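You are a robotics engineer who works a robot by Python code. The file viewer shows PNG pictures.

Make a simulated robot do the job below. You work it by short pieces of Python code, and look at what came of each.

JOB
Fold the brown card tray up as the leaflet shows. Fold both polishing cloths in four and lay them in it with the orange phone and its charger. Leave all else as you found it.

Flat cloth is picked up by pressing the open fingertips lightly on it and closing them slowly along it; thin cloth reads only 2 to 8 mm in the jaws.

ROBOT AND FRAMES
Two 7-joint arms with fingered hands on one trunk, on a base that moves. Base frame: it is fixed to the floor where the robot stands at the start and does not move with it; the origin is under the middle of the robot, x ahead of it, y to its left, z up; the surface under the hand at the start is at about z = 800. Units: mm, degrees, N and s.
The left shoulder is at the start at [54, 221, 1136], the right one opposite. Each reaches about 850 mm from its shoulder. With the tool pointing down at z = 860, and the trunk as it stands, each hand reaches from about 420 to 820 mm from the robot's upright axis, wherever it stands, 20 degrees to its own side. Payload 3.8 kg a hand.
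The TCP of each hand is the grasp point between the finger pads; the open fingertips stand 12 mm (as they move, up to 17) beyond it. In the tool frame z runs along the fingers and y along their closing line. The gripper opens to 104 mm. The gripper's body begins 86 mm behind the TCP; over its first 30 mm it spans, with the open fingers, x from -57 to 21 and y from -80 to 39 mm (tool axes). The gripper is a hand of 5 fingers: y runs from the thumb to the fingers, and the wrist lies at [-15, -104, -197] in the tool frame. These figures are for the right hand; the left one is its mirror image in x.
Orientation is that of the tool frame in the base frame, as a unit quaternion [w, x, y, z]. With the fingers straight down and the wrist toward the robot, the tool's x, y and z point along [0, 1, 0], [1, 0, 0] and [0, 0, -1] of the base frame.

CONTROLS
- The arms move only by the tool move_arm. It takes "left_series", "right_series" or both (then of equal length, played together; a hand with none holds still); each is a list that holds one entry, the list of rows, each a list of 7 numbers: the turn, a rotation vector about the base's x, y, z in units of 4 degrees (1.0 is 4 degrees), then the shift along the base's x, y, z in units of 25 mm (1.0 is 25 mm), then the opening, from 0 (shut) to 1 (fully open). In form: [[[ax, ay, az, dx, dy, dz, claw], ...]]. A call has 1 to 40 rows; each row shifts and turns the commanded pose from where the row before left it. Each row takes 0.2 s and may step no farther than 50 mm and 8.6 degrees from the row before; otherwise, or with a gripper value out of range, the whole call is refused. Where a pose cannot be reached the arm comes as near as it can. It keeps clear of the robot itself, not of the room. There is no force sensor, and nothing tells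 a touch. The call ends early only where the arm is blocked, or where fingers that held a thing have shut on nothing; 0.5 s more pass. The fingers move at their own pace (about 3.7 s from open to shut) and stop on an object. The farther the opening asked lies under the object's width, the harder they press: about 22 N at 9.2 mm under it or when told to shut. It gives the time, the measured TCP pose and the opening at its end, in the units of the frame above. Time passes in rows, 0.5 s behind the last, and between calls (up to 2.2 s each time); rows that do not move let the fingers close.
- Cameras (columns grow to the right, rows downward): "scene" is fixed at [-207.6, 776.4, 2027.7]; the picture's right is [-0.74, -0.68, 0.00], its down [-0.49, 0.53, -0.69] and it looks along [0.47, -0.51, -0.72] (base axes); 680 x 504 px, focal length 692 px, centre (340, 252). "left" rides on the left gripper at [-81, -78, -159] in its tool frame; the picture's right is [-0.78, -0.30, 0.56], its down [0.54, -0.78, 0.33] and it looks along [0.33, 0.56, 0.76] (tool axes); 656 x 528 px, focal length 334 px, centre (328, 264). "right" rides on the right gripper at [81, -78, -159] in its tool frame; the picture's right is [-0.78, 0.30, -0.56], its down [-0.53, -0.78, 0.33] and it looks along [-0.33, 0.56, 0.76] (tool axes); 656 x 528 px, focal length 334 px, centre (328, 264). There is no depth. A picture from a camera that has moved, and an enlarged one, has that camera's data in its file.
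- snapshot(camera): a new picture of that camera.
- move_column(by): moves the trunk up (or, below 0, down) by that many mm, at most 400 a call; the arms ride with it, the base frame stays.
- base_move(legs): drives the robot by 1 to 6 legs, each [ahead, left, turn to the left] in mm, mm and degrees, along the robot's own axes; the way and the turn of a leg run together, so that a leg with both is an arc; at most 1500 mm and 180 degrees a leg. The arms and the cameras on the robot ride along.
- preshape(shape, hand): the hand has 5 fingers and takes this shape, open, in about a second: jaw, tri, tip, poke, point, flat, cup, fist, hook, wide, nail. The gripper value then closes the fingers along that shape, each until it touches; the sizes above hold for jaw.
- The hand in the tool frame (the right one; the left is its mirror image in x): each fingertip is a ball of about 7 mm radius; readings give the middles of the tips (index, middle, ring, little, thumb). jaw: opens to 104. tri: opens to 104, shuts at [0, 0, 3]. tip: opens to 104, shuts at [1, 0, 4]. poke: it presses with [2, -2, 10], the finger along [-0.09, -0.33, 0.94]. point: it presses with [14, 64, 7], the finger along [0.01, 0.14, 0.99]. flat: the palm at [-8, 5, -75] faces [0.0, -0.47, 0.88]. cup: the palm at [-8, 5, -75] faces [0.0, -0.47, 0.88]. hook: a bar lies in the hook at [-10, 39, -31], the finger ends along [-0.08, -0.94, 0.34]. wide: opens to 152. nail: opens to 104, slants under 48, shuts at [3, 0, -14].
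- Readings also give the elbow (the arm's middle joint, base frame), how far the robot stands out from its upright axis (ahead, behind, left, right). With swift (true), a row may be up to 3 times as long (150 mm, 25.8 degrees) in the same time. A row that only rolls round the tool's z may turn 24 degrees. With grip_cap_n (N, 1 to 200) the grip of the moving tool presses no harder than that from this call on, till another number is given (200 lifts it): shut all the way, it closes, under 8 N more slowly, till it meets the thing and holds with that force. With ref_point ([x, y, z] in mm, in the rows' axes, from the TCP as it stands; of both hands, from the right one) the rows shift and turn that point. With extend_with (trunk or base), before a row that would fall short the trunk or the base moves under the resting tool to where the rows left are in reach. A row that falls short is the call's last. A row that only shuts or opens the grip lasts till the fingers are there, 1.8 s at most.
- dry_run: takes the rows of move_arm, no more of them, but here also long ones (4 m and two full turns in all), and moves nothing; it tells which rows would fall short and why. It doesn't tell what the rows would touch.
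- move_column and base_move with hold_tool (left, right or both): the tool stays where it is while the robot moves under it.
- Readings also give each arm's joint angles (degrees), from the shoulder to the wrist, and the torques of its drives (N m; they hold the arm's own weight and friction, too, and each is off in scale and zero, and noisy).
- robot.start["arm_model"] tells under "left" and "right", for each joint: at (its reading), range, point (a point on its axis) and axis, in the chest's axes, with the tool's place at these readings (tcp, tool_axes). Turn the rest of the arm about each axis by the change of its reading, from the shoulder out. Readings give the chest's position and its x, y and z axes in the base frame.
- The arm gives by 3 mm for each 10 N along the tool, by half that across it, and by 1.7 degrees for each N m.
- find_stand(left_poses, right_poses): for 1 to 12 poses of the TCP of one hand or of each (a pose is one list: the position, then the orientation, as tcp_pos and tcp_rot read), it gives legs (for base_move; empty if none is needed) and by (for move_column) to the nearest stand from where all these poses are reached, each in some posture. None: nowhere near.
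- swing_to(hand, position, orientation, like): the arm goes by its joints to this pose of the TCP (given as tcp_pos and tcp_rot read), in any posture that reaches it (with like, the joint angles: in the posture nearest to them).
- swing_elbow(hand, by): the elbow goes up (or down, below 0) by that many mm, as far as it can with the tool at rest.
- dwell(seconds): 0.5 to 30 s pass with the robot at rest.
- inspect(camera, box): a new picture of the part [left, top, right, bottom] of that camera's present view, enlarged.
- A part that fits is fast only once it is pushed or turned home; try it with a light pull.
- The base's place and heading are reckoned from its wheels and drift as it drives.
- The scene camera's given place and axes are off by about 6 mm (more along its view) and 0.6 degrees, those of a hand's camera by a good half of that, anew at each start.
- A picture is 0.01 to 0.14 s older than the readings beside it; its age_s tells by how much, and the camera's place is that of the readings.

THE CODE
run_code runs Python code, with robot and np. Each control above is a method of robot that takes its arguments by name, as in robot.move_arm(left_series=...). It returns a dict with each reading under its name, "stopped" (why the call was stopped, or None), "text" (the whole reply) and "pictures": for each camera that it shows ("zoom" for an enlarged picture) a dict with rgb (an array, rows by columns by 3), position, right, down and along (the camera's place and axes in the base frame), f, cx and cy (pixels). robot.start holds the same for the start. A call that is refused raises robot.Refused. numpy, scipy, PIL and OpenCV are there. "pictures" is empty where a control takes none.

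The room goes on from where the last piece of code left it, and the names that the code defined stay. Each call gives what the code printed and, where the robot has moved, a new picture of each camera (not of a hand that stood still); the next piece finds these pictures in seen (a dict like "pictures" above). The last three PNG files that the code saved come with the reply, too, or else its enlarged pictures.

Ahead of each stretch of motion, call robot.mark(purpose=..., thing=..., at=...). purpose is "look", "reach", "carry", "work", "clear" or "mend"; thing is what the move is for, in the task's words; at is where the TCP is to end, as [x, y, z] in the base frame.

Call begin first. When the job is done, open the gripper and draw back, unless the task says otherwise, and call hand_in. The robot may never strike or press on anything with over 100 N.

Request:
begin()

```text
The code runs in /workdir/runs/start0.
time: 0.0
left_tcp_pos: [481.8, 104.1, 1014.3]
left_tcp_rot: [-0.003, 0.709, 0.705, -0.002]
left_opening: 103.7
left_shape: jaw
left_fingertips: [[-6.2, 57.8, 3.2], [11.2, 59.0, 4.0], [27.7, 59.8, 0.1], [43.7, 57.0, -18.8], [0.0, -59.9, 1.9]]
left_joint angles: [85.7, 45.4, -62.5, 123.1, 56.4, -97.9, 66.6]
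left_joint torques: [9.66, 0.06, 7.44, 0.22, -0.53, 0.5, 0.06]
left_elbow: [274.9, 411.0, 1099.0]
right_tcp_pos: [471.8, -381.6, 1015.5]
right_tcp_rot: [-0.002, 0.706, 0.708, -0.002]
right_opening: 103.7
right_shape: jaw
right_fingertips: [[6.1, 57.4, 3.2], [-10.6, 60.0, 4.8], [-28.2, 59.0, -0.5], [-43.2, 57.3, -18.4], [-0.2, -58.9, 2.2]]
right_joint angles: [28.6, 105.1, -13.6, 118.6, 88.8, -56.1, 29.3]
right_joint torques: [7.63, 10.65, 8.37, -2.0, -0.3, 0.76, 0.02]
right_elbow: [56.9, -505.2, 1210.7]
trunk travel left (down, up): [-215.0, 241.0]
robot x, y, heading: [1.3, -0.3, 0.2]
stands out: [560.0, 320.0, 480.0, 580.0]
chest position: [14.5, -0.2, 1141.9]
chest axes: [[0.9882, 0.0, -0.1531], [0.0, 1.0, 0.0001], [0.1531, -0.0001, 0.9882]]
at 0 s; pictures: scene, right, left
```

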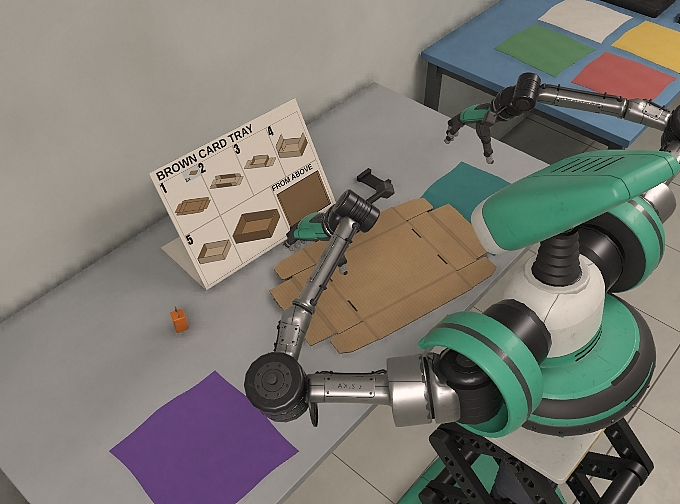

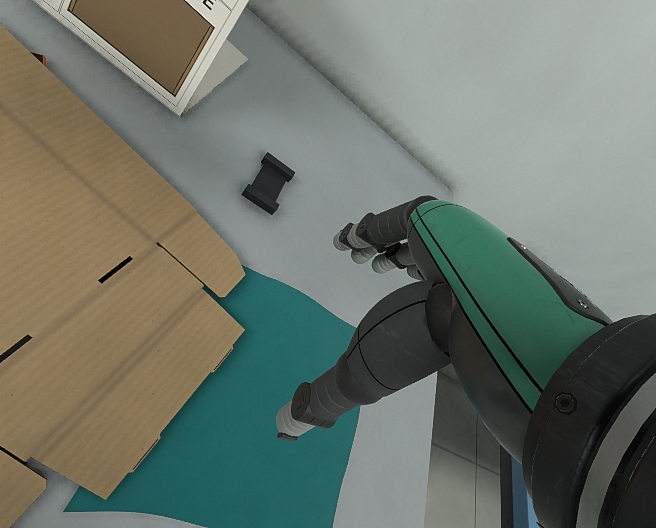

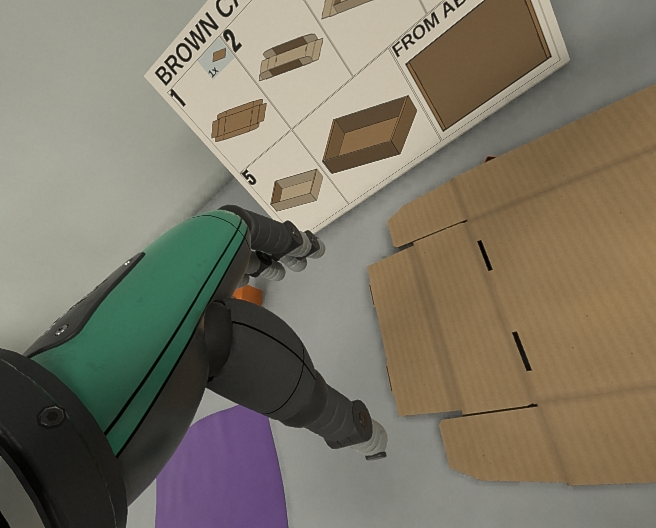

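```python
import numpy as np, json
from PIL import Image
print(robot.start.keys())
print(json.dumps(robot.start['arm_model']))
for k,p in robot.start['pictures'].items():
    print(k,{a:b for a,b in p.items() if a!='rgb'})
r=robot.inspect(camera='scene',box=[140,90,350,300])
r=robot.inspect(camera='left',box=[140,0,400,240])
r=robot.inspect(camera='left',box=[300,0,580,200])
```

```text
dict_keys(['stopped', 'text', 'time', 'left_tcp_pos', 'left_tcp_rot', 'left_opening', 'left_shape', 'left_fingertips', 'left_joint angles', 'left_joint torques', 'left_elbow', 'right_tcp_pos', 'right_tcp_rot', 'right_opening', 'right_shape', 'right_fingertips', 'right_joint angles', 'right_joint torques', 'right_elbow', 'trunk travel left (down, up)', 'robot x, y, heading', 'stands out', 'chest position', 'chest axes', 'pictures', 'arm_model'])
{"left": {"at": [85.74, 45.38, -62.49, 123.12, 56.44, -97.94, 66.56], "range": [[-66.0, 170.0], [-23.0, 147.0], [-147.0, 147.0], [2.0, 144.0], [-164.0, 164.0], [-115.0, 115.0], [-172.0, 172.0]], "point": [[39.7, 152.1, 0.2], [39.7, 221.2, 0.2], [101.1, 283.5, -4.3], [263.9, 410.6, -2.8], [310.2, 322.6, 42.0], [348.8, 119.4, 125.7], [387.9, 119.3, 87.0]], "axis": [[0.0, -1.0, 0.0001], [0.0741, 0.0001, 0.9973], [-0.7005, -0.7117, 0.0521], [0.2621, -0.3245, -0.9089], [-0.1731, 0.9107, -0.3751], [-0.6463, -0.3924, -0.6545], [-0.7121, 0.002, 0.702]], "slides": [false, false, false, false, false, false, false], "tcp": [480.8, 104.2, -54.2], "tool_axes": [[0.0055, 1.0, 0.0027], [0.9892, -0.0058, 0.1462], [0.1463, 0.0019, -0.9892]]}, "right": {"at": [28.6, 105.07, -13.6, 118.57, 88.75, -56.13, 29.25], "range": [[-66.0, 170.0], [-23.0, 147.0], [-147.0, 147.0], [2.0, 144.0], [-164.0, 164.0], [-115.0, 115.0], [-172.0, 172.0]], "point": [[39.7, -152.0, 0.2],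 [39.7, -221.0, 0.2], [28.8, -305.6, 20.2], [31.8, -504.8, 74.8], [137.1, -487.9, 97.5], [338.8, -396.9, 125.3], [378.0, -396.8, 86.7]], "axis": [[0.0, -1.0, 0.0001], [-0.8779, 0.0, -0.4789], [-0.1245, -0.9656, 0.2284], [-0.2429, 0.2528, 0.9365], [0.9044, 0.4081, 0.1244], [0.3454, -0.8715, 0.3481], [0.712, 0.0017, -0.7022]], "slides": [false, false, false, false, false, false, false], "tcp": [470.9, -381.6, -54.6], "tool_axes": [[-0.0026, 1.0, -0.0002], [0.9893, 0.0026, 0.1461], [0.1461, 0.0002, -0.9893]]}}
scene {'position': array([-207.6,  776.4, 2027.7]), 'right': array([-0.7363, -0.6766,  0.    ]), 'down': array([-0.4878,  0.5308, -0.693 ]), 'along': array([ 0.4689, -0.5103, -0.721 ]), 'f': 692.4, 'cx': 340.0, 'cy': 252.0, 'age_s': 0.125}
right {'position': array([ 393.7, -300.8, 1174.6]), 'right': array([ 0.3024, -0.7755,  0.5542]), 'down': array([-0.7773, -0.5372, -0.3274]), 'along': array([ 0.5515, -0.3319, -0.7653]), 'f': 333.6, 'cx': 328.0, 'cy': 264.0, 'age_s': 0.028}
left {'position': array([ 404.1,   23.2, 1172.8]), 'right': array([-0.3038, -0.7733, -0.5566]), 'down': array([-0.7762,  0.5397, -0.326 ]), 'along': array([ 0.5525,  0.3329, -0.7641]), 'f': 333.6, 'cx': 328.0, 'cy': 264.0, 'age_s': 0.023}
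at 0 s; pictures: 002_zoom.png, 003_zoom.png, 004_zoom.png
```

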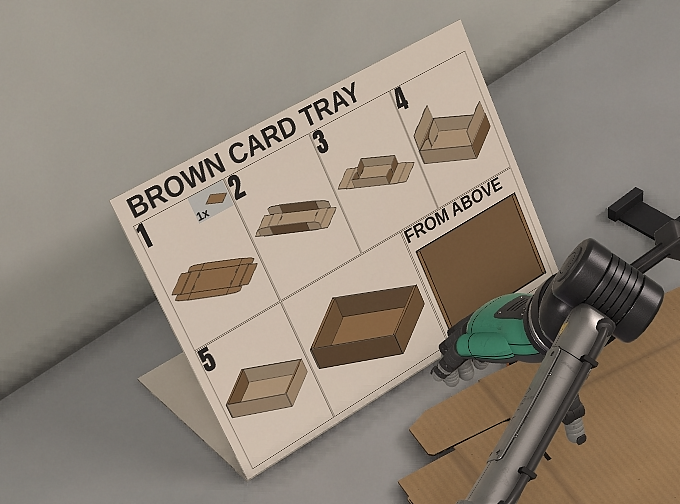

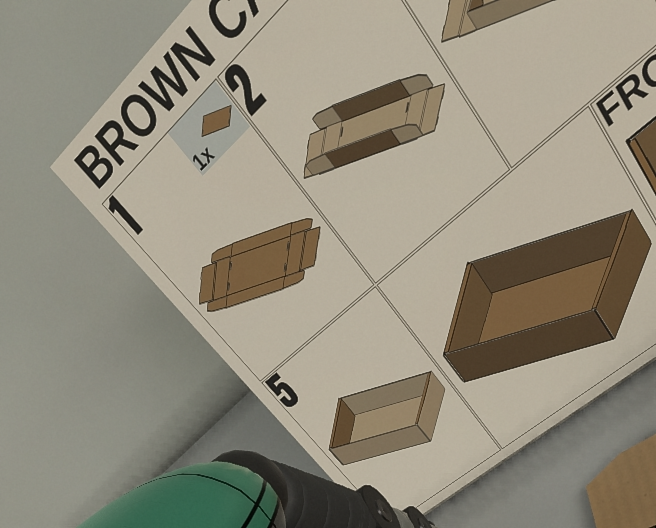

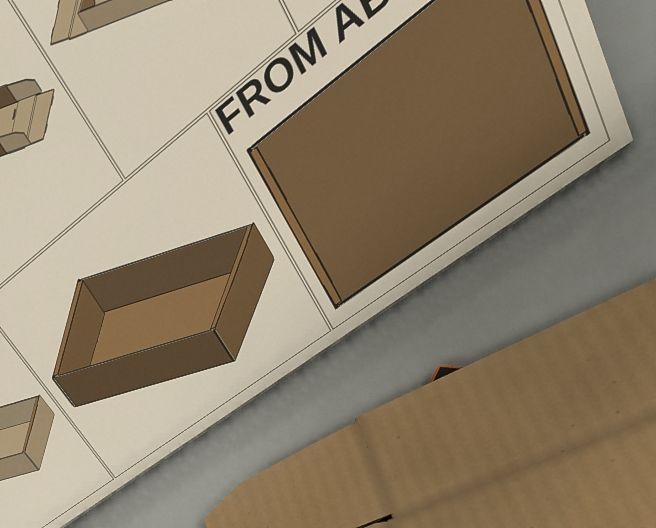

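```python
r=robot.inspect(camera='scene',box=[200,125,320,215])
r=robot.inspect(camera='scene',box=[255,170,525,370])
r=robot.inspect(camera='right',box=[0,0,328,264])
```

```text
at 0 s; pictures: 005_zoom.png, 006_zoom.png, 007_zoom.png
```

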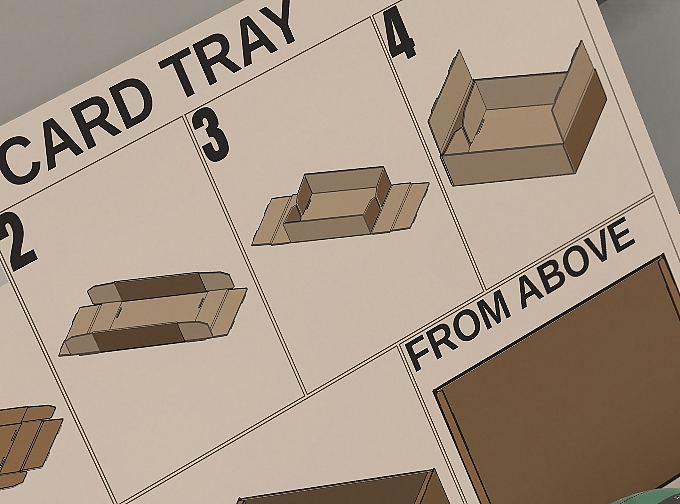

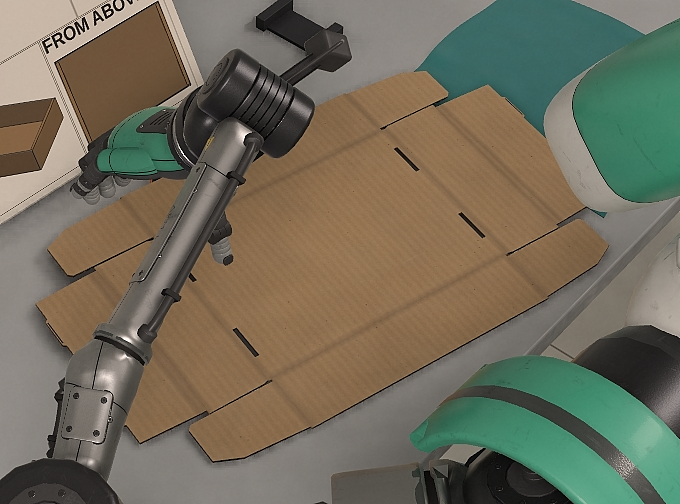

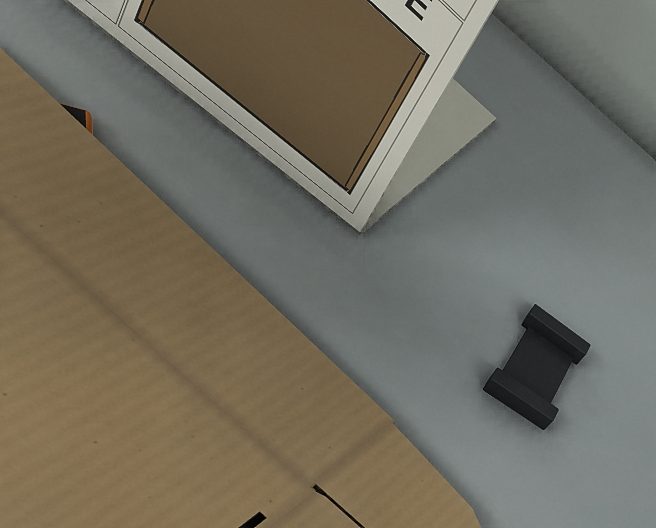

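```python
r=robot.inspect(camera='scene',box=[130,280,240,360])
r=robot.inspect(camera='scene',box=[410,0,680,200])
r=robot.inspect(camera='right',box=[0,230,370,528])
```

```text
at 0 s; pictures: 008_zoom.png, 009_zoom.png, 010_zoom.png
```

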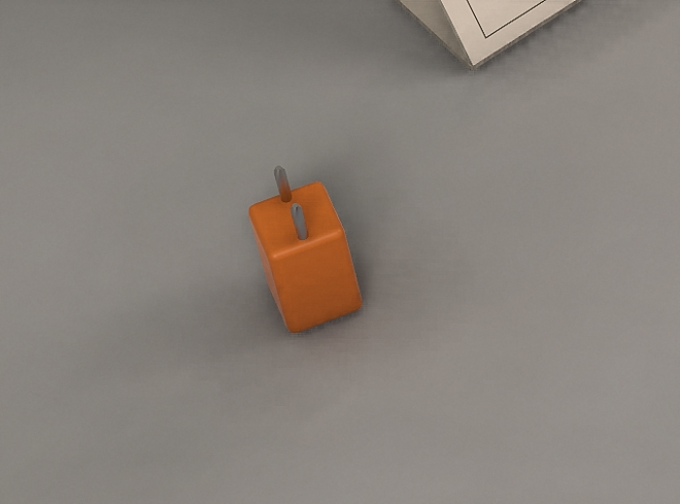

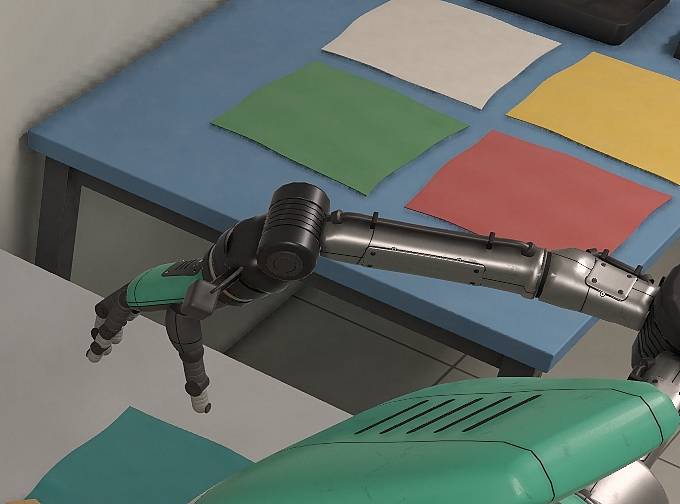

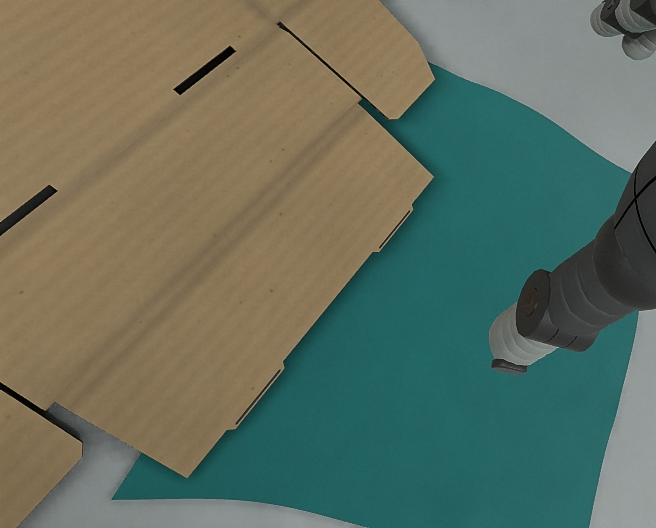

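```python
import cv2
from scipy.spatial.transform import Rotation as Rot
def ray(p,u,v):
    d=np.array(p['along'])+np.array(p['right'])*(u-p['cx'])/p['f']+np.array(p['down'])*(v-p['cy'])/p['f']
    return np.array(p['position'],float),d/np.linalg.norm(d)
def onz(p,u,v,z=800):
    o,d=ray(p,u,v); return o+d*(z-o[2])/d[2]
def proj(p,X):
    X=np.array(X,float)-np.array(p['position'])
    a=X@np.array(p['along'])
    return np.stack([p['cx']+p['f']*(X@np.array(p['right']))/a,p['cy']+p['f']*(X@np.array(p['down']))/a],-1)
def tri(*obs):
    A=np.zeros((3,3));b=np.zeros(3);rs=[]
    for p,u,v in obs:
        o,d=ray(p,u,v);M=np.eye(3)-np.outer(d,d);A+=M;b+=M@o;rs.append((o,M))
    X=np.linalg.solve(A,b)
    return X.round(1),[round(float(np.linalg.norm(M@(X-o))),1) for o,M in rs]
def ortho(p,x0,x1,y0,y1,z=800,s=1.0,grid=50,name=None):
    # image: up = +x, left=+y
    H=int((x1-x0)*s);W=int((y1-y0)*s)
    xs=x1-(np.arange(H)+.5)/s; ys=y1-(np.arange(W)+.5)/s
    X=np.stack([np.repeat(xs[:,None],W,1),np.repeat(ys[None,:],H,0),np.full((H,W),z)],-1)
    uv=proj(p,X).astype(np.float32)
    im=cv2.remap(np.ascontiguousarray(p['rgb']),uv[...,0]-0.5,uv[...,1]-0.5,cv2.INTER_CUBIC)
    a=(X-np.array(p['position']))@np.array(p['along']); im[a<=0]=0
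    if grid:
        ov=im.copy()
        for x in range(int(np.ceil(x0/grid)*grid),int(x1)+1,grid):
            r=int((x1-x)*s);cv2.line(ov,(0,r),(W,r),(255,255,255),1)
        for y in range(int(np.ceil(y0/grid)*grid),int(y1)+1,grid):
            c=int((y1-y)*s);cv2.line(ov,(c,0),(c,H),(255,255,255),1)
        im=cv2.addWeighted(im,.75,ov,.25,0)
        for x in range(int(np.ceil(x0/grid)*grid),int(x1)+1,grid):
            r=int((x1-x)*s);cv2.putText(im,str(x),(2,r-2),0,.4,(255,255,0),1)
        for y in range(int(np.ceil(y0/grid)*grid),int(y1)+1,grid):
            c=int((y1-y)*s);cv2.putText(im,str(y),(c+2,12),0,.4,(255,255,0),1)
    if name: Image.fromarray(im).save(name)
    return im
S0=robot.start['pictures']
ortho(S0['scene'],150,950,-750,950,800,0.8,100,'a.png')
ortho(S0['left'],250,800,-200,400,800,1.5,50,'b.png')
ortho(S0['right'],250,800,-650,100,800,1.4,50,'c.png')
```

```text
at 0 s; pictures: a.png, b.png, c.png
```

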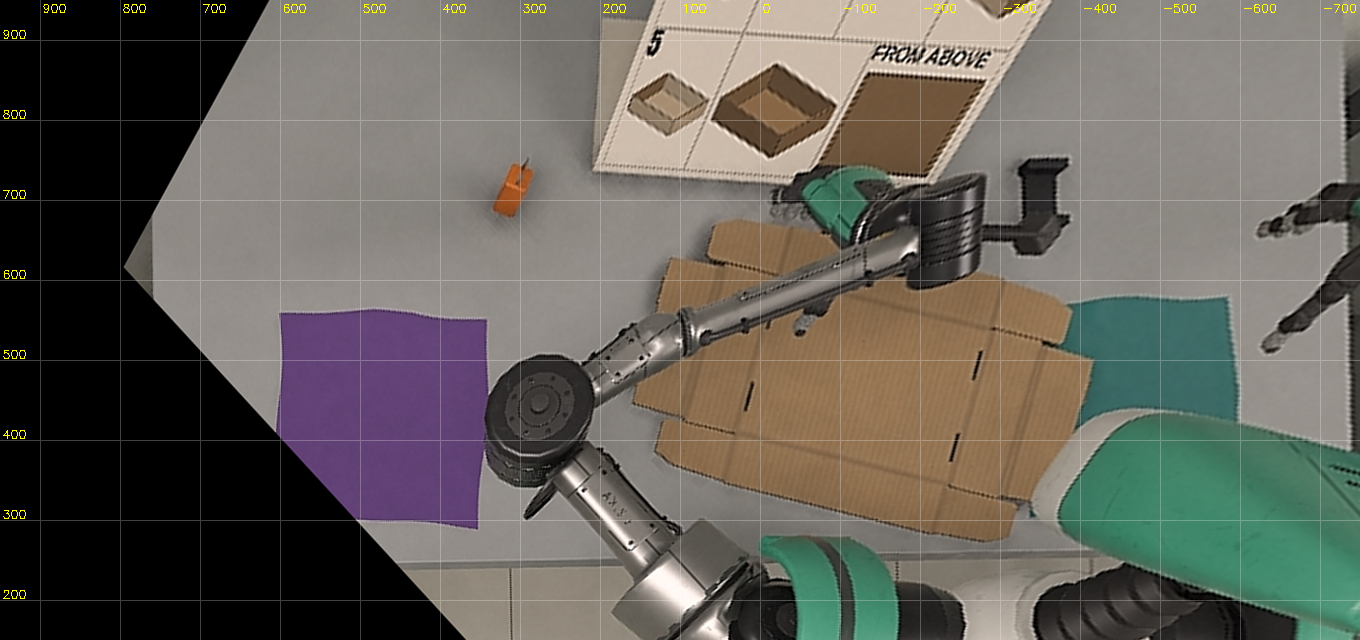

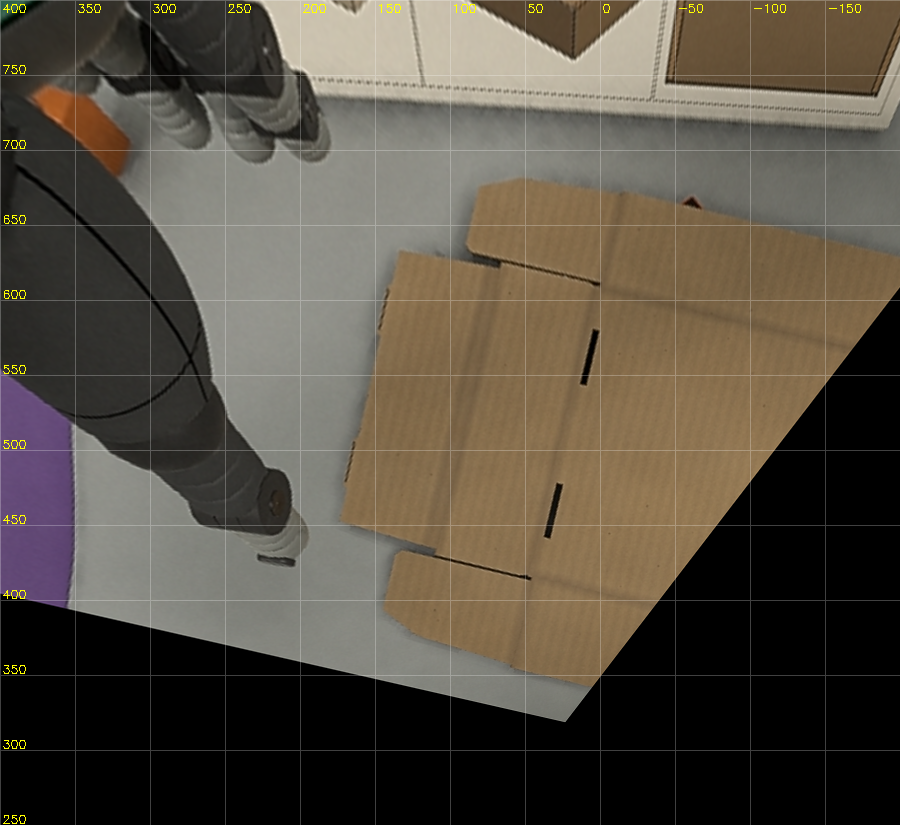

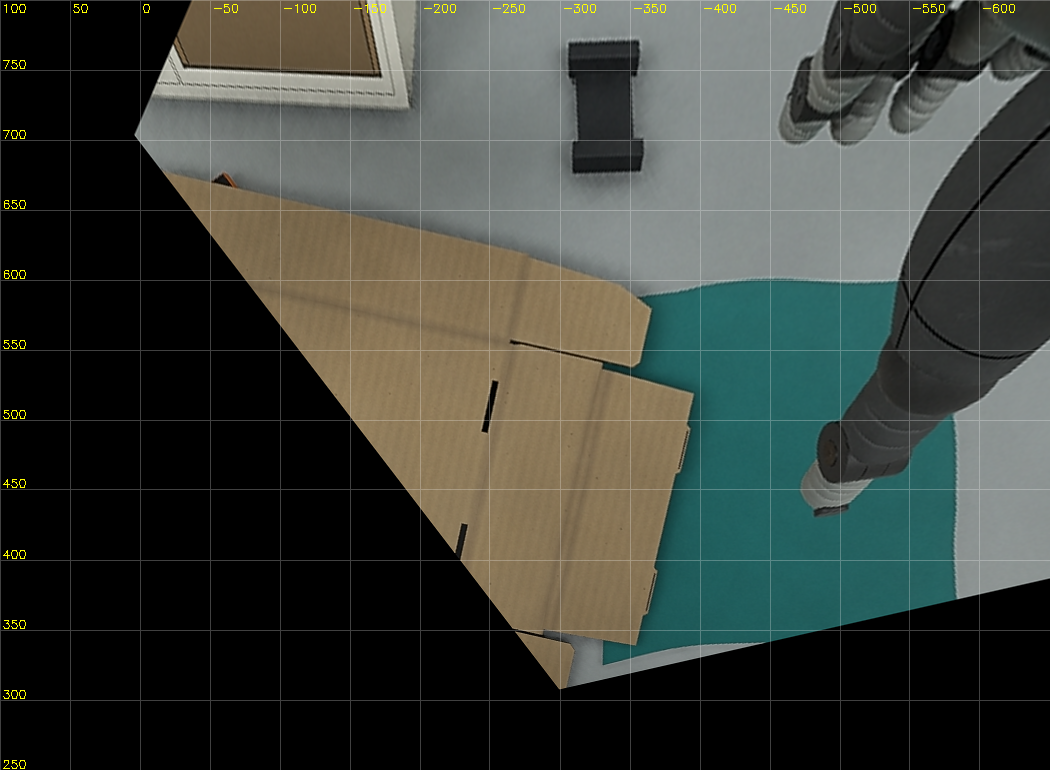

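```python
Z={}
def zoom(cam,box,key=None):
    r=robot.inspect(camera=cam,box=[int(b) for b in box]); p=r['pictures']['zoom']
    if key: Z[key]=p
    return p
zoom('left',[440,110,540,190],'l1'); zoom('right',[0,15,100,95],'r1'); zoom('left',[355,190,555,430],'l2')
print({a:b for a,b in Z['l1'].items() if a!='rgb'},Z['l1']['rgb'].shape)
```

```text
{'position': array([ 404.1,   23.2, 1172.8]), 'right': array([-0.3038, -0.7733, -0.5566]), 'down': array([-0.7762,  0.5397, -0.326 ]), 'along': array([ 0.5525,  0.3329, -0.7641]), 'f': 2188.5, 'cx': -734.7, 'cy': 1011.8, 'age_s': 0.023} (528, 656, 3)
at 0 s; pictures: 011_zoom.png, 012_zoom.png, 013_zoom.png
```

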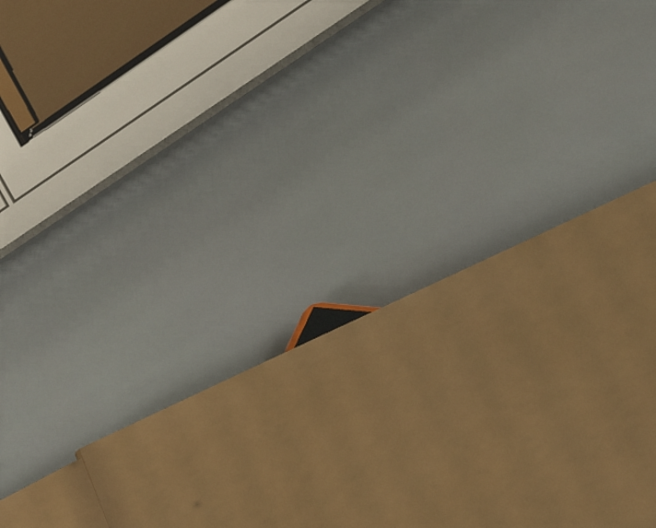

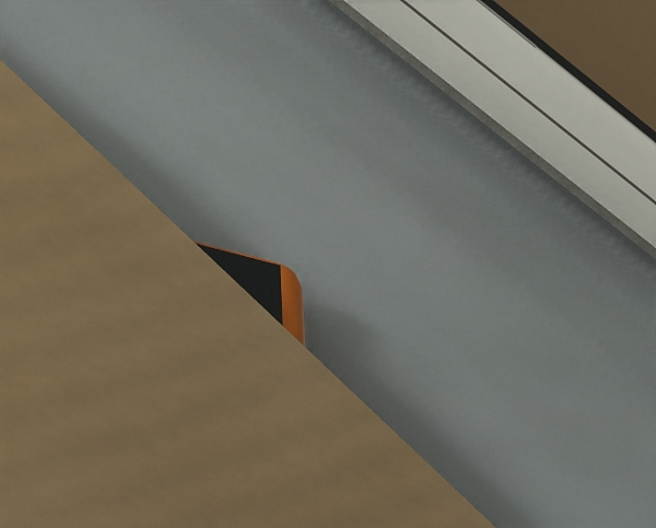

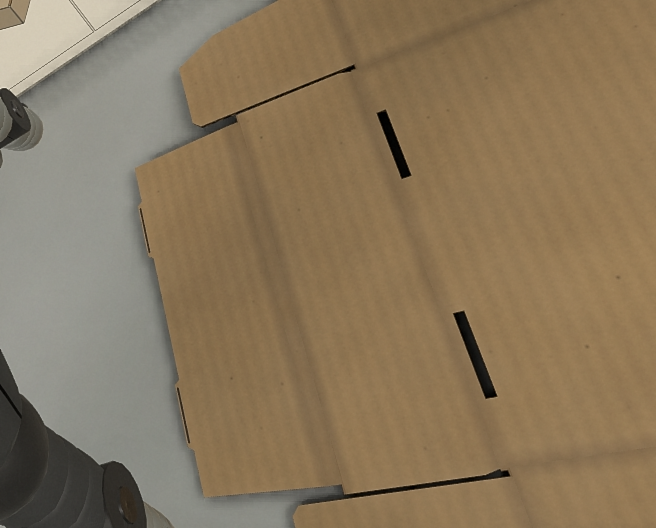

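```python
print('phone screen corner',tri((Z['l1'],314,307),(Z['r1'],281,265)))
zoom('scene',[255,235,375,365],'s1');zoom('scene',[385,185,515,305],'s2');zoom('right',[120,200,280,360],'r2')
```

```text
phone screen corner (array([670.3, -61.8, 802.7]), [3.0, 3.0])
at 0 s; pictures: 014_zoom.png, 015_zoom.png, 016_zoom.png
```

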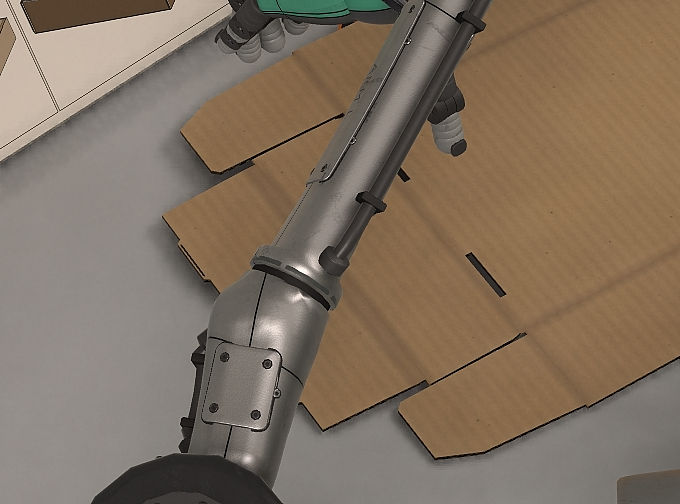

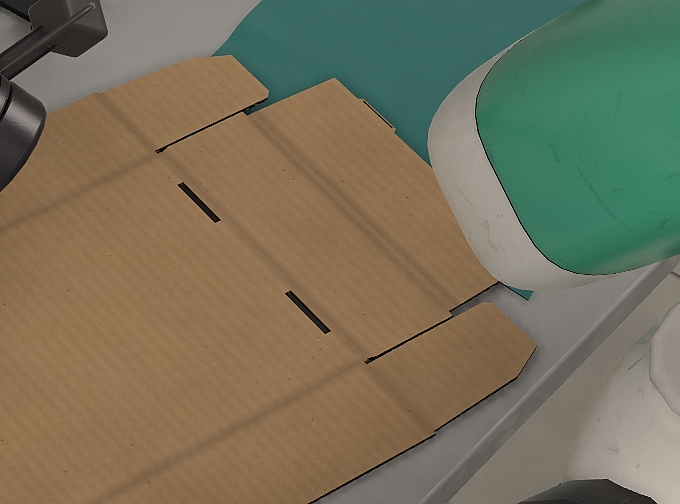

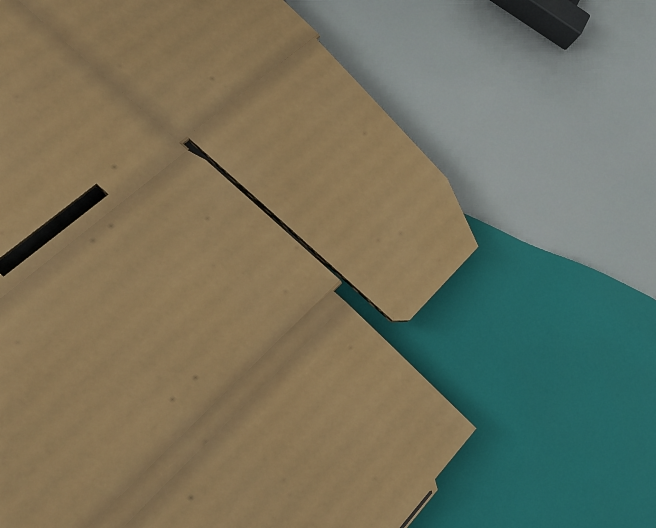

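```python
zoom('left',[390,0,590,160],'l3');zoom('right',[50,0,260,130],'r3');zoom('scene',[160,150,345,295],'s3')
```

```text
at 0 s; pictures: 017_zoom.png, 018_zoom.png, 019_zoom.png
```

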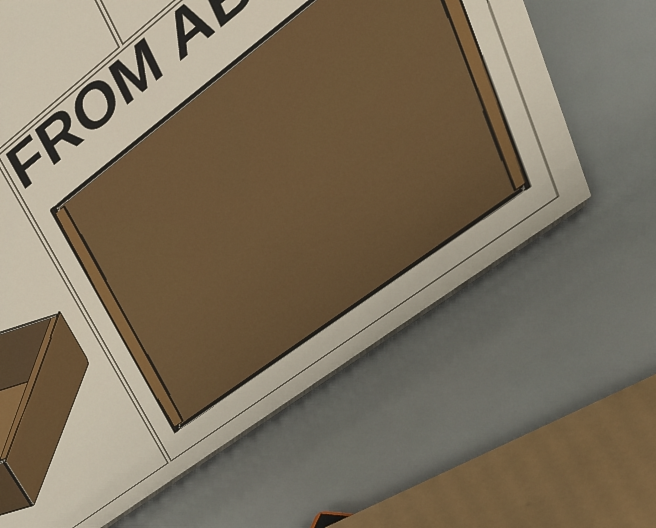

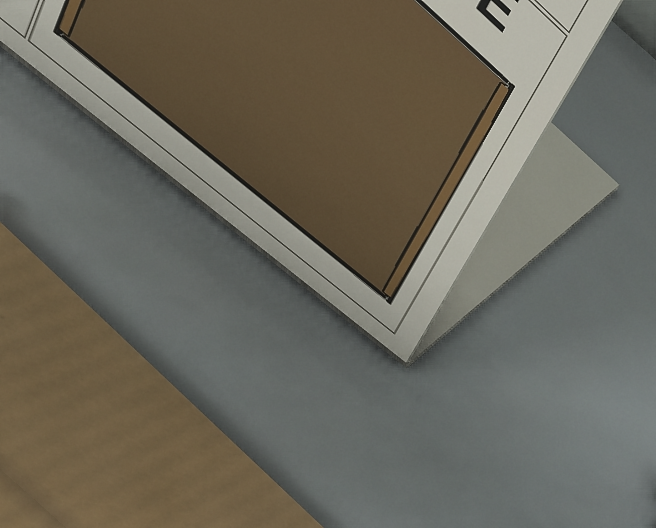

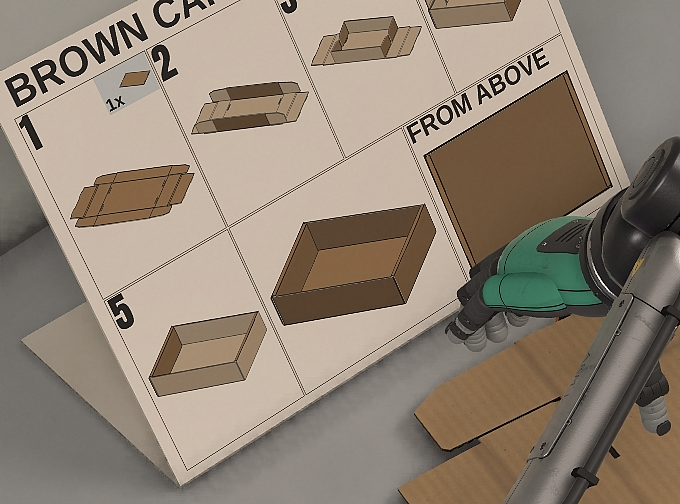

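```python
zoom('left',[380,360,590,528],'l4');zoom('right',[0,320,260,528],'r4');zoom('scene',[335,150,415,215],'s4')
```

```text
at 0 s; pictures: 020_zoom.png, 021_zoom.png, 022_zoom.png
```

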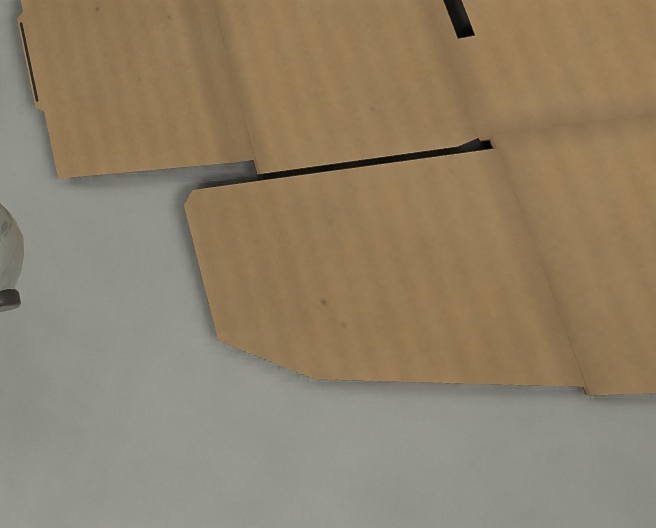

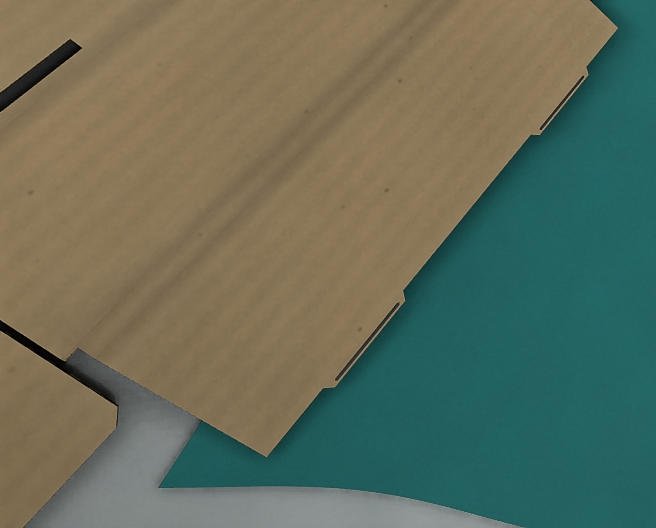

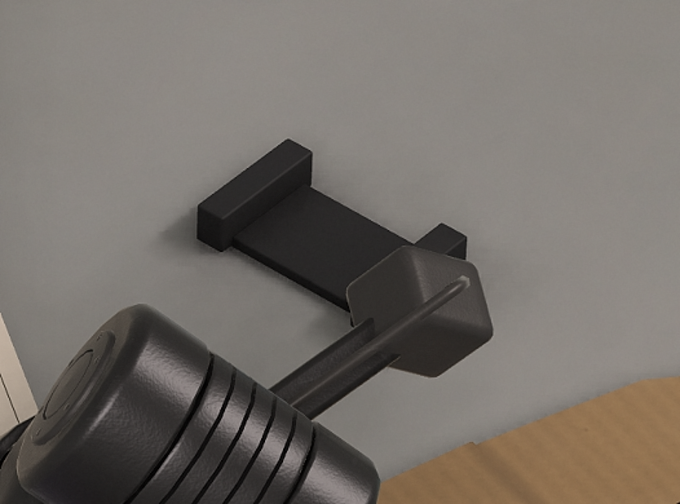

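```python
from scipy.optimize import least_squares
Z['L']=S0['left'];Z['R']=S0['right'];Z['S']=S0['scene']
pts={
'earFL_tip':[('l2',180,70),('s1',180,130)],
'earFL_ch':[('l2',213,35),('s1',208,101)],
'inL_far':[('l2',135,169),('s1',162,216)],
'inL_near':[('l2',204,496),('s1',322,428),('l4',59,178)],
'baseNL':[('l2',508,472),('s1',525,334)],
'slotNL_a':[('l2',459,312),('s1',469,254)],
'slotNL_b':[('l2',491,397),('s1',502,295)],
'slotFL_b':[('l2',406,177),('s1',406,180)],
'outL_near':[('l2',343,494),('s1',428,383)],
'earNL_tip':[('l4',218,339),('s1',435,457)],
'earNL_ch':[('l4',316,380),('s1',486,451)],
'earNL_in':[('l4',184,205),('s1',398,408)],
'wallNL':[('l4',587,395),('s1',589,406)],
'baseFR':[('r2',187,142),('s2',157,151)],
'wallFR':[('r2',318,37),('s2',97,92)],
'earFR_ch':[('r2',447,178),('s2',196,58)],
'earFR_tip':[('r2',478,246),('s2',231,55)],
'inR_far':[('r2',476,429),('s2',335,78)],
'slotFR_a':[('r2',102,189),('s2',181,184)],
'slotNR_a':[('r4',76,44),('s2',289,292)],
'outR_far':[('r2',341,283),('s2',244,112)],
'outR_near':[('r4',66,360),('s2',452,316)],
'earNR_in':[('r4',117,428),('s2',494,304)],
'tealNL':[('r4',158,488),('s2',530,299)],
'phone':[('l1',314,307),('r1',281,265)],
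'leafBR':[('l3',591,196),('r3',407,362)],
'faBR':[('l3',530,187),('r3',390,303),('s3',612,186)],
'faBL':[('l3',175,432),('r3',53,32)],
'faTL':[('l3',51,210),('s3',424,155)],
'faTR':[('r3',515,87),('s3',567,70)],
'trayTR':[('l3',59,312),('s3',428,205)],
'trayBR':[('l3',34,505),('s3',404,304)],
'leafTL':[('L',144,75.5),('S',149.3,173.5)],
}
def adj(p,x):
    q=dict(p);Rm=Rot.from_rotvec(np.radians(x[3:6])).as_matrix()
    q['position']=np.array(p['position'])+x[:3]
    for k in('right','down','along'):q[k]=Rm@np.array(p[k])
    return q
names=list(pts)
X0=np.array([tri(*[(Z[k],u,v) for k,u,v in pts[n]])[0] for n in names])
ci={'s':0,'l':1,'r':2}
def res(x):
    C=x[:18].reshape(3,6);X=x[18:].reshape(-1,3);r=[]
    cams={k:adj(Z[k],C[ci[k[0].lower()]]) for k in Z}
    for n,P in zip(names,X):
        for k,u,v in pts[n]: r+=list((proj(cams[k],P)-[u,v])/1.2)
    r+=list(C[0]/[5,5,5,.4,.4,.4])+list(C[1]/[3,3,3,.3,.3,.3])+list(C[2]/[3,3,3,.3,.3,.3])
    return np.array(r)
sol=least_squares(res,np.r_[np.zeros(18),X0.ravel()],loss='soft_l1')
C=sol.x[:18].reshape(3,6);print(C.round(2),sol.cost)
P0=dict(zip(names,sol.x[18:].reshape(-1,3)))
for n in names:print(n,P0[n].round(1))
```

```text
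[[ 1.07  2.07 -0.9   0.06  0.1   0.9 ]
 [ 3.26 -0.93  0.74 -0.04  0.02  0.53]
 [-5.1   0.2  -0.4   0.15 -0.1  -0.26]] 14.106075375276607
earFL_tip [671.4  80.4 809.2]
earFL_ch [675.9  53.1 811.8]
inL_far [631.3 132.9 805.7]
inL_near [454.9 173.2 798.7]
baseNL [417.7  45.  798.1]
slotNL_a [480.3  26.  802. ]
slotNL_b [444.9  34.5 801.1]
slotFL_b [545.2  11.6 805.3]
outL_near [433.  110.  799.8]
earNL_tip [395.9 144.  798.7]
earNL_ch [378.6 121.7 798.5]
earNL_in [432.4 135.2 801.3]
wallNL [357.6  58.3 797.6]
baseFR [ 548.6 -265.1  807.5]
wallFR [ 607.3 -278.   809.8]
earFR_ch [ 583.5 -341.   814.4]
earFR_tip [ 570.3 -363.4  808.4]
inR_far [ 511.3 -393.2  806.3]
slotFR_a [ 521.5 -254.2  806. ]
slotNR_a [ 421.2 -231.4  801.7]
outR_far [ 532.9 -329.4  806.8]
outR_near [ 342.4 -285.9  796.9]
earNR_in [ 330.5 -309.3  797.7]
tealNL [ 319.2 -329.3  794.9]
phone [671.5 -60.3 802.3]
leafBR [ 722.7 -192.1  797.4]
faBR [ 731.1 -176.6  811.1]
faBL [737.5 -39.7 812. ]
faTL [785.3 -42.3 895.4]
faTR [ 779.7 -180.2  893.6]
trayTR [766.2 -26.2 872.2]
trayBR [747.2  19.3 817.6]
leafTL [ 894.7  218.7 1058. ]
at 0 s; pictures: none, as the robot has not moved
```

```python
st=robot.start
def q2R(q): return Rot.from_quat([q[1],q[2],q[3],q[0]]).as_matrix()
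def R2q(R):
    q=Rot.from_matrix(R).as_quat();return [float(q[3]),float(q[0]),float(q[1]),float(q[2])]
CS=C[0].copy()
def sc(p): return adj(p,CS)
p=sc(zoom('scene',[430,65,560,175],'sh'))
Rr=q2R(st['right_tcp_rot']);tr=np.array(st['right_tcp_pos'])
def planeview(p,o,a,b,ra,rb,s=3,name=None,grid=20):
    A=np.arange(ra[0],ra[1],1/s);B=np.arange(rb[0],rb[1],1/s)
    X=o+A[None,:,None]*a+B[:,None,None]*b
    uv=proj(p,X).astype(np.float32)
    im=cv2.remap(np.ascontiguousarray(p['rgb']),uv[...,0]-.5,uv[...,1]-.5,cv2.INTER_CUBIC)
    ov=im.copy()
    for g in range(int(np.ceil(ra[0]/grid)*grid),int(ra[1]),grid):
        c=int((g-ra[0])*s);cv2.line(ov,(c,0),(c,len(B)),(255,255,255),1);cv2.putText(im,str(g),(c+2,12),0,.4,(255,255,0),1)
    for g in range(int(np.ceil(rb[0]/grid)*grid),int(rb[1]),grid):
        c=int((g-rb[0])*s);cv2.line(ov,(0,c),(len(A),c),(255,255,255),1);cv2.putText(im,str(g),(2,c-2),0,.4,(255,255,0),1)
    im=cv2.addWeighted(im,.75,ov,.25,0)
    if name: Image.fromarray(im).save(name)
    return im
planeview(p,tr+Rr[:,0]*6,Rr[:,1],Rr[:,2],(-160,100),(-240,40),3,'a.png')
im=p['rgb'].copy()
for t in st['right_fingertips']:
    u,v=proj(p,tr+Rr@np.array(t));cv2.circle(im,(int(u),int(v)),3,(255,0,0),-1)
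Image.fromarray(im).save('b.png')
```

```text
at 0 s; pictures: a.png, b.png
```

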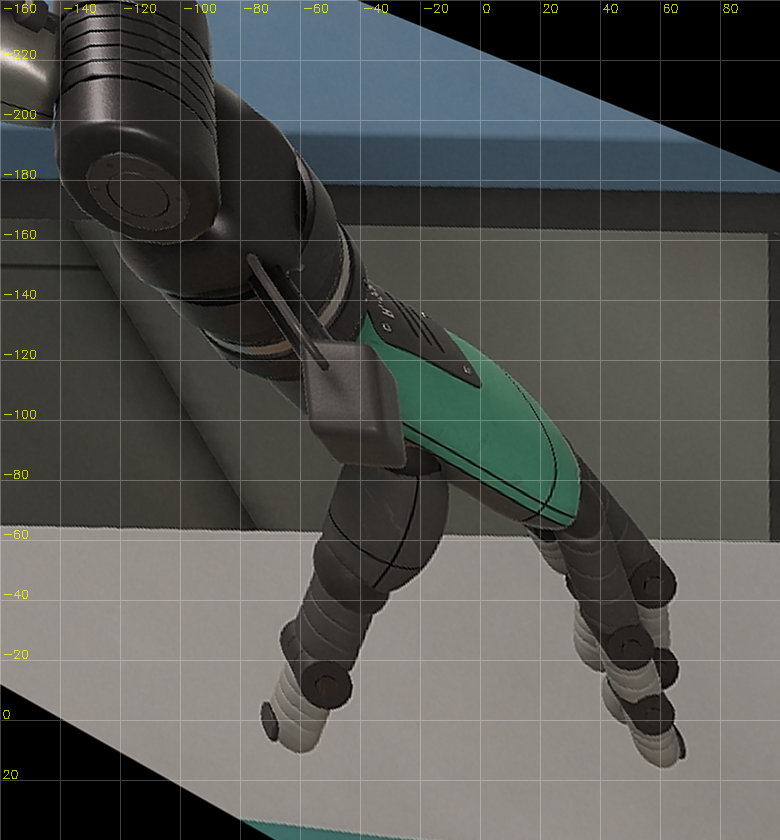

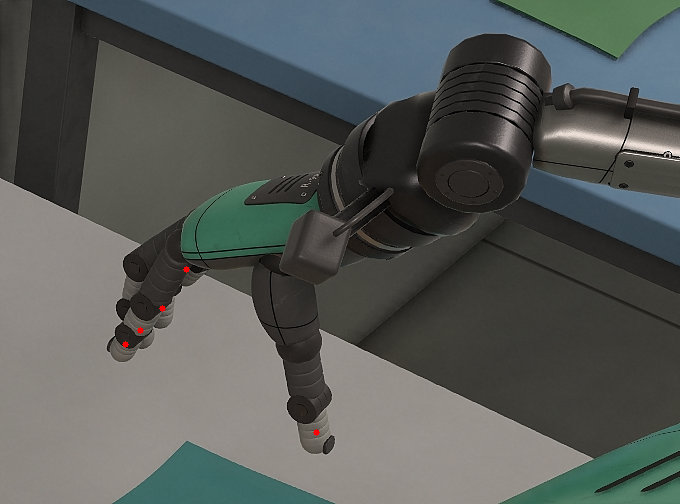

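```python
from scipy.spatial.transform import Slerp
R0=np.array([[0,1,0],[1,0,0],[0,0,-1.]]).T
def RT(yaw=0,pitch=0,roll=0):
    return (Rot.from_euler('z',yaw,degrees=True)*Rot.from_euler('x',roll,degrees=True)*Rot.from_euler('y',-pitch,degrees=True)).as_matrix()@R0
last=dict(st)
cmd={h:[np.array(st[h+'_tcp_pos'],float),q2R(st[h+'_tcp_rot']),1.0] for h in('left','right')}
def sync(h,op=None):
    cmd[h][0]=np.array(last[h+'_tcp_pos'],float);cmd[h][1]=q2R(last[h+'_tcp_rot'])
    if op is not None: cmd[h][2]=op
def ang(Ra,Rb): return np.degrees(Rot.from_matrix(Rb@Ra.T).magnitude())
def path(h,wps,start=None):
    """wps: (pos,R,open,step_mm or -nrows); None keeps the value. gives list of poses"""
    p,R,o=start or cmd[h];out=[]
    for w in wps:
        p1=p if w[0] is None else np.array(w[0],float);R1=R if w[1] is None else w[1];o1=o if w[2] is None else w[2]
        s=w[3] if len(w)>3 else 35
        n=-s if s<0 else max(1,int(np.ceil(max(np.linalg.norm(p1-p)/s,ang(R,R1)/8.0))))
        rv=Rot.from_matrix(R1@R.T).as_rotvec()
        for i in range(1,n+1):
            t=i/n;out.append((p+(p1-p)*t,Rot.from_rotvec(rv*t).as_matrix()@R,o+(o1-o)*t))
        p,R,o=p1,R1,o1
    return out
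def torows(h,poses,start=None):
    p,R,o=start or cmd[h];rows=[]
    for p1,R1,o1 in poses:
        rv=np.degrees(Rot.from_matrix(R1@R.T).as_rotvec())/4
        rows.append([float(a) for a in (*rv,*((p1-p)/25),min(1,max(0,o1)))]);p,R=p1,R1
    return rows
def rep(r,hs=('left','right')):
    print('t',r['time'],'stopped:',r['stopped'])
    for h in hs:
        p=np.array(r[h+'_tcp_pos']);R=q2R(r[h+'_tcp_rot'])
        print(h,p,'err',(p-cmd[h][0]).round(1),np.degrees(Rot.from_matrix(R@cmd[h][1].T).as_rotvec()).round(1),'open',r[h+'_opening'],'q',r[h+'_joint angles'],'tq',r[h+'_joint torques'])
def tips(h,r=None):
    r=r or last
    return (np.array(r[h+'_tcp_pos'])+np.array(r[h+'_fingertips'])@q2R(r[h+'_tcp_rot']).T).round(1)
def play(L=None,R=None,dry=False,quiet=False,**kw):
    global last
    P={h:v for h,v in(('left',L),('right',R)) if v}
    n=max(len(v) for v in P.values())
    for h in P: P[h]=P[h]+[P[h][-1]]*(n-len(P[h]))
    if dry:
        r=robot.dry_run(**{h+'_series':[torows(h,P[h])] for h in P});print(r['text']);return r
    for i in range(0,n,40):
        r=robot.move_arm(**{h+'_series':[torows(h,P[h][i:i+40])] for h in P},**kw)
        for h in P: cmd[h]=list(P[h][i:i+40][-1])
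        last=r
        if r['stopped']: print(r['text']);break
    if not quiet: rep(r,list(P))
    return r
def go(L=None,R=None,**kw):
    return play(path('left',L) if L else None,path('right',R) if R else None,**kw)
class Box:
    def __init__(s,c,yaw,z):
        s.c=np.array([c[0],c[1],z],float);s.yaw=yaw;a=np.radians(yaw)
        s.v=np.array([np.cos(a),np.sin(a),0]);s.u=np.array([-np.sin(a),np.cos(a),0])
    def __call__(s,v,u,z=0): return s.c+s.v*v+s.u*u+np.array([0,0,z])
B=Box((483.2,-110),-12.8,794)
go(L=[(B(-30,60,60),RT(-90),.7,-1),(B(-30,60,20),None,None,-1)],dry=True)
go(R=[(B(125,-60,60),RT(-13,-10),1,-1),(B(125,-60,0),None,None,-1),(B(100,-60,0),None,None,-1),(B(40,-60,55),None,None,-1)],dry=True)
```

```text
every row is in reach
left fingertips at the last pose, as now bent (base frame): [[461.0, -103.0, 811.0], [478.0, -104.0, 810.0], [495.0, -105.0, 814.0], [510.0, -102.0, 833.0], [467.0, 14.0, 812.0]]
every row is in reach
right fingertips at the last pose, as now bent (base frame): [[565.0, -184.0, 836.0], [562.0, -201.0, 835.0], [559.0, -218.0, 839.0], [557.0, -233.0, 858.0], [452.0, -164.0, 858.0]]
at 0 s; pictures: scene
```

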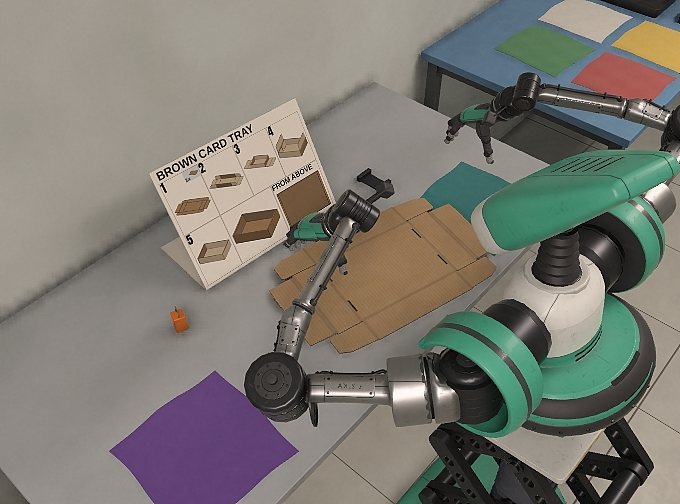

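```python
robot.mark(purpose='reach',thing='brown card tray: base and far long wall',at=B(135,-60,70).tolist())
last=robot.preshape(shape='hook',hand='right');print(last['right_fingertips'],last['right_opening'])
r=go(L=[(B(-30,60,48),RT(-90),.7,-12)],R=[(B(125,-60,70),RT(-13,-10),1,-12)])
print(r['left_fingertips']);print(tips('left'));print(tips('right'));print(r['chest position'],r['left_elbow'],r['right_elbow'])
```

```text
[[8.5, 34.4, -16.8], [-11.5, 38.6, -9.0], [-27.7, 34.2, -12.6], [-47.8, 24.6, -27.9], [49.9, 48.7, -42.7]] 40.0
t 5.2 stopped: None
left [467.6 -44.8 841.6] err [ 0.4  0.  -0.4] [ 0.1 -0.1  0.2] open 73.6 q [72.1, 28.1, -72.5, 94.2, 85.4, -63.2, -32.2] tq [10.25, -0.77, 7.53, 3.25, 0.24, 1.01, 0.04]
right [ 591.8 -197.3  864.8] err [-0.  -1.1  0.8] [0.3 0.  0.1] open 40.0 q [-55.9, 143.4, 45.6, 92.8, 82.0, -50.0, 72.5] tq [16.79, 1.3, 6.89, -2.6, -0.45, 0.24, 0.01]
[[-5.7, 43.4, 4.2], [10.8, 44.0, 4.3], [26.6, 44.1, -0.5], [42.6, 45.2, -12.9], [0.7, -43.1, 3.1]]
[[462.1 -88.2 837.3]
 [478.6 -88.7 837.2]
 [494.4 -88.8 842.1]
 [510.4 -89.9 854.5]
 [468.1  -1.7 838.6]]
[[ 628.4 -196.8  874.6]
 [ 626.9 -216.9  868.3]
 [ 617.7 -231.7  874.7]
 [ 606.1 -248.9  890.4]
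 [ 656.4 -160.7  896.8]]
[15.1, -0.0, 1140.1] [299.9, 333.9, 1020.1] [287.0, -377.9, 1221.1]
at 5 s; pictures: scene, right, left
```

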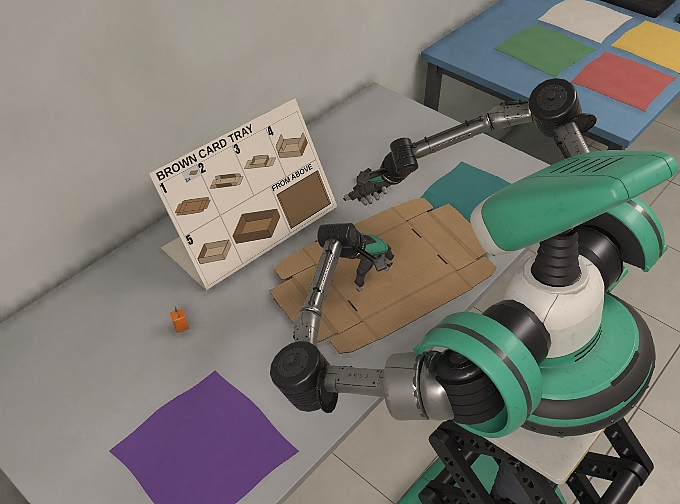

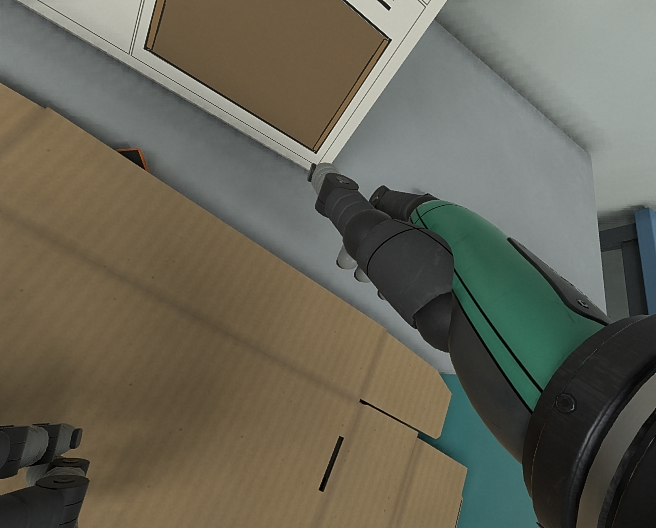

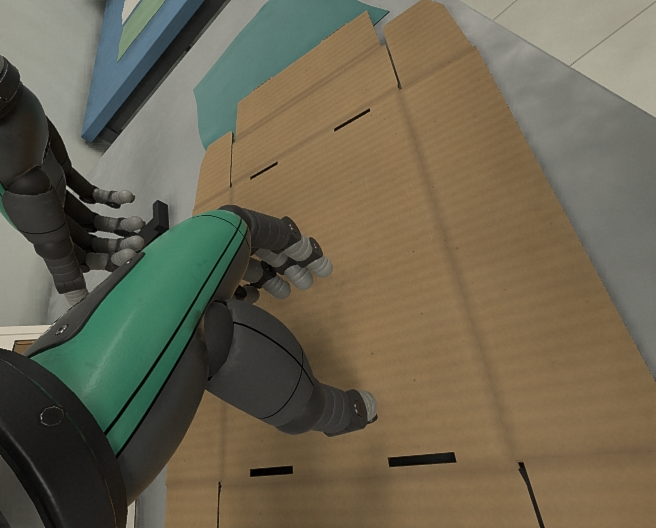

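```python
zoom('right',[20,60,220,220],'rA1');zoom('right',[290,300,490,500],'rA2');zoom('left',[230,0,500,200],'lA1')
Z['lA0']=seen['left'];Z['rA0']=seen['right']
```

```text
at 5 s; pictures: 030_zoom.png, 031_zoom.png, 032_zoom.png
```

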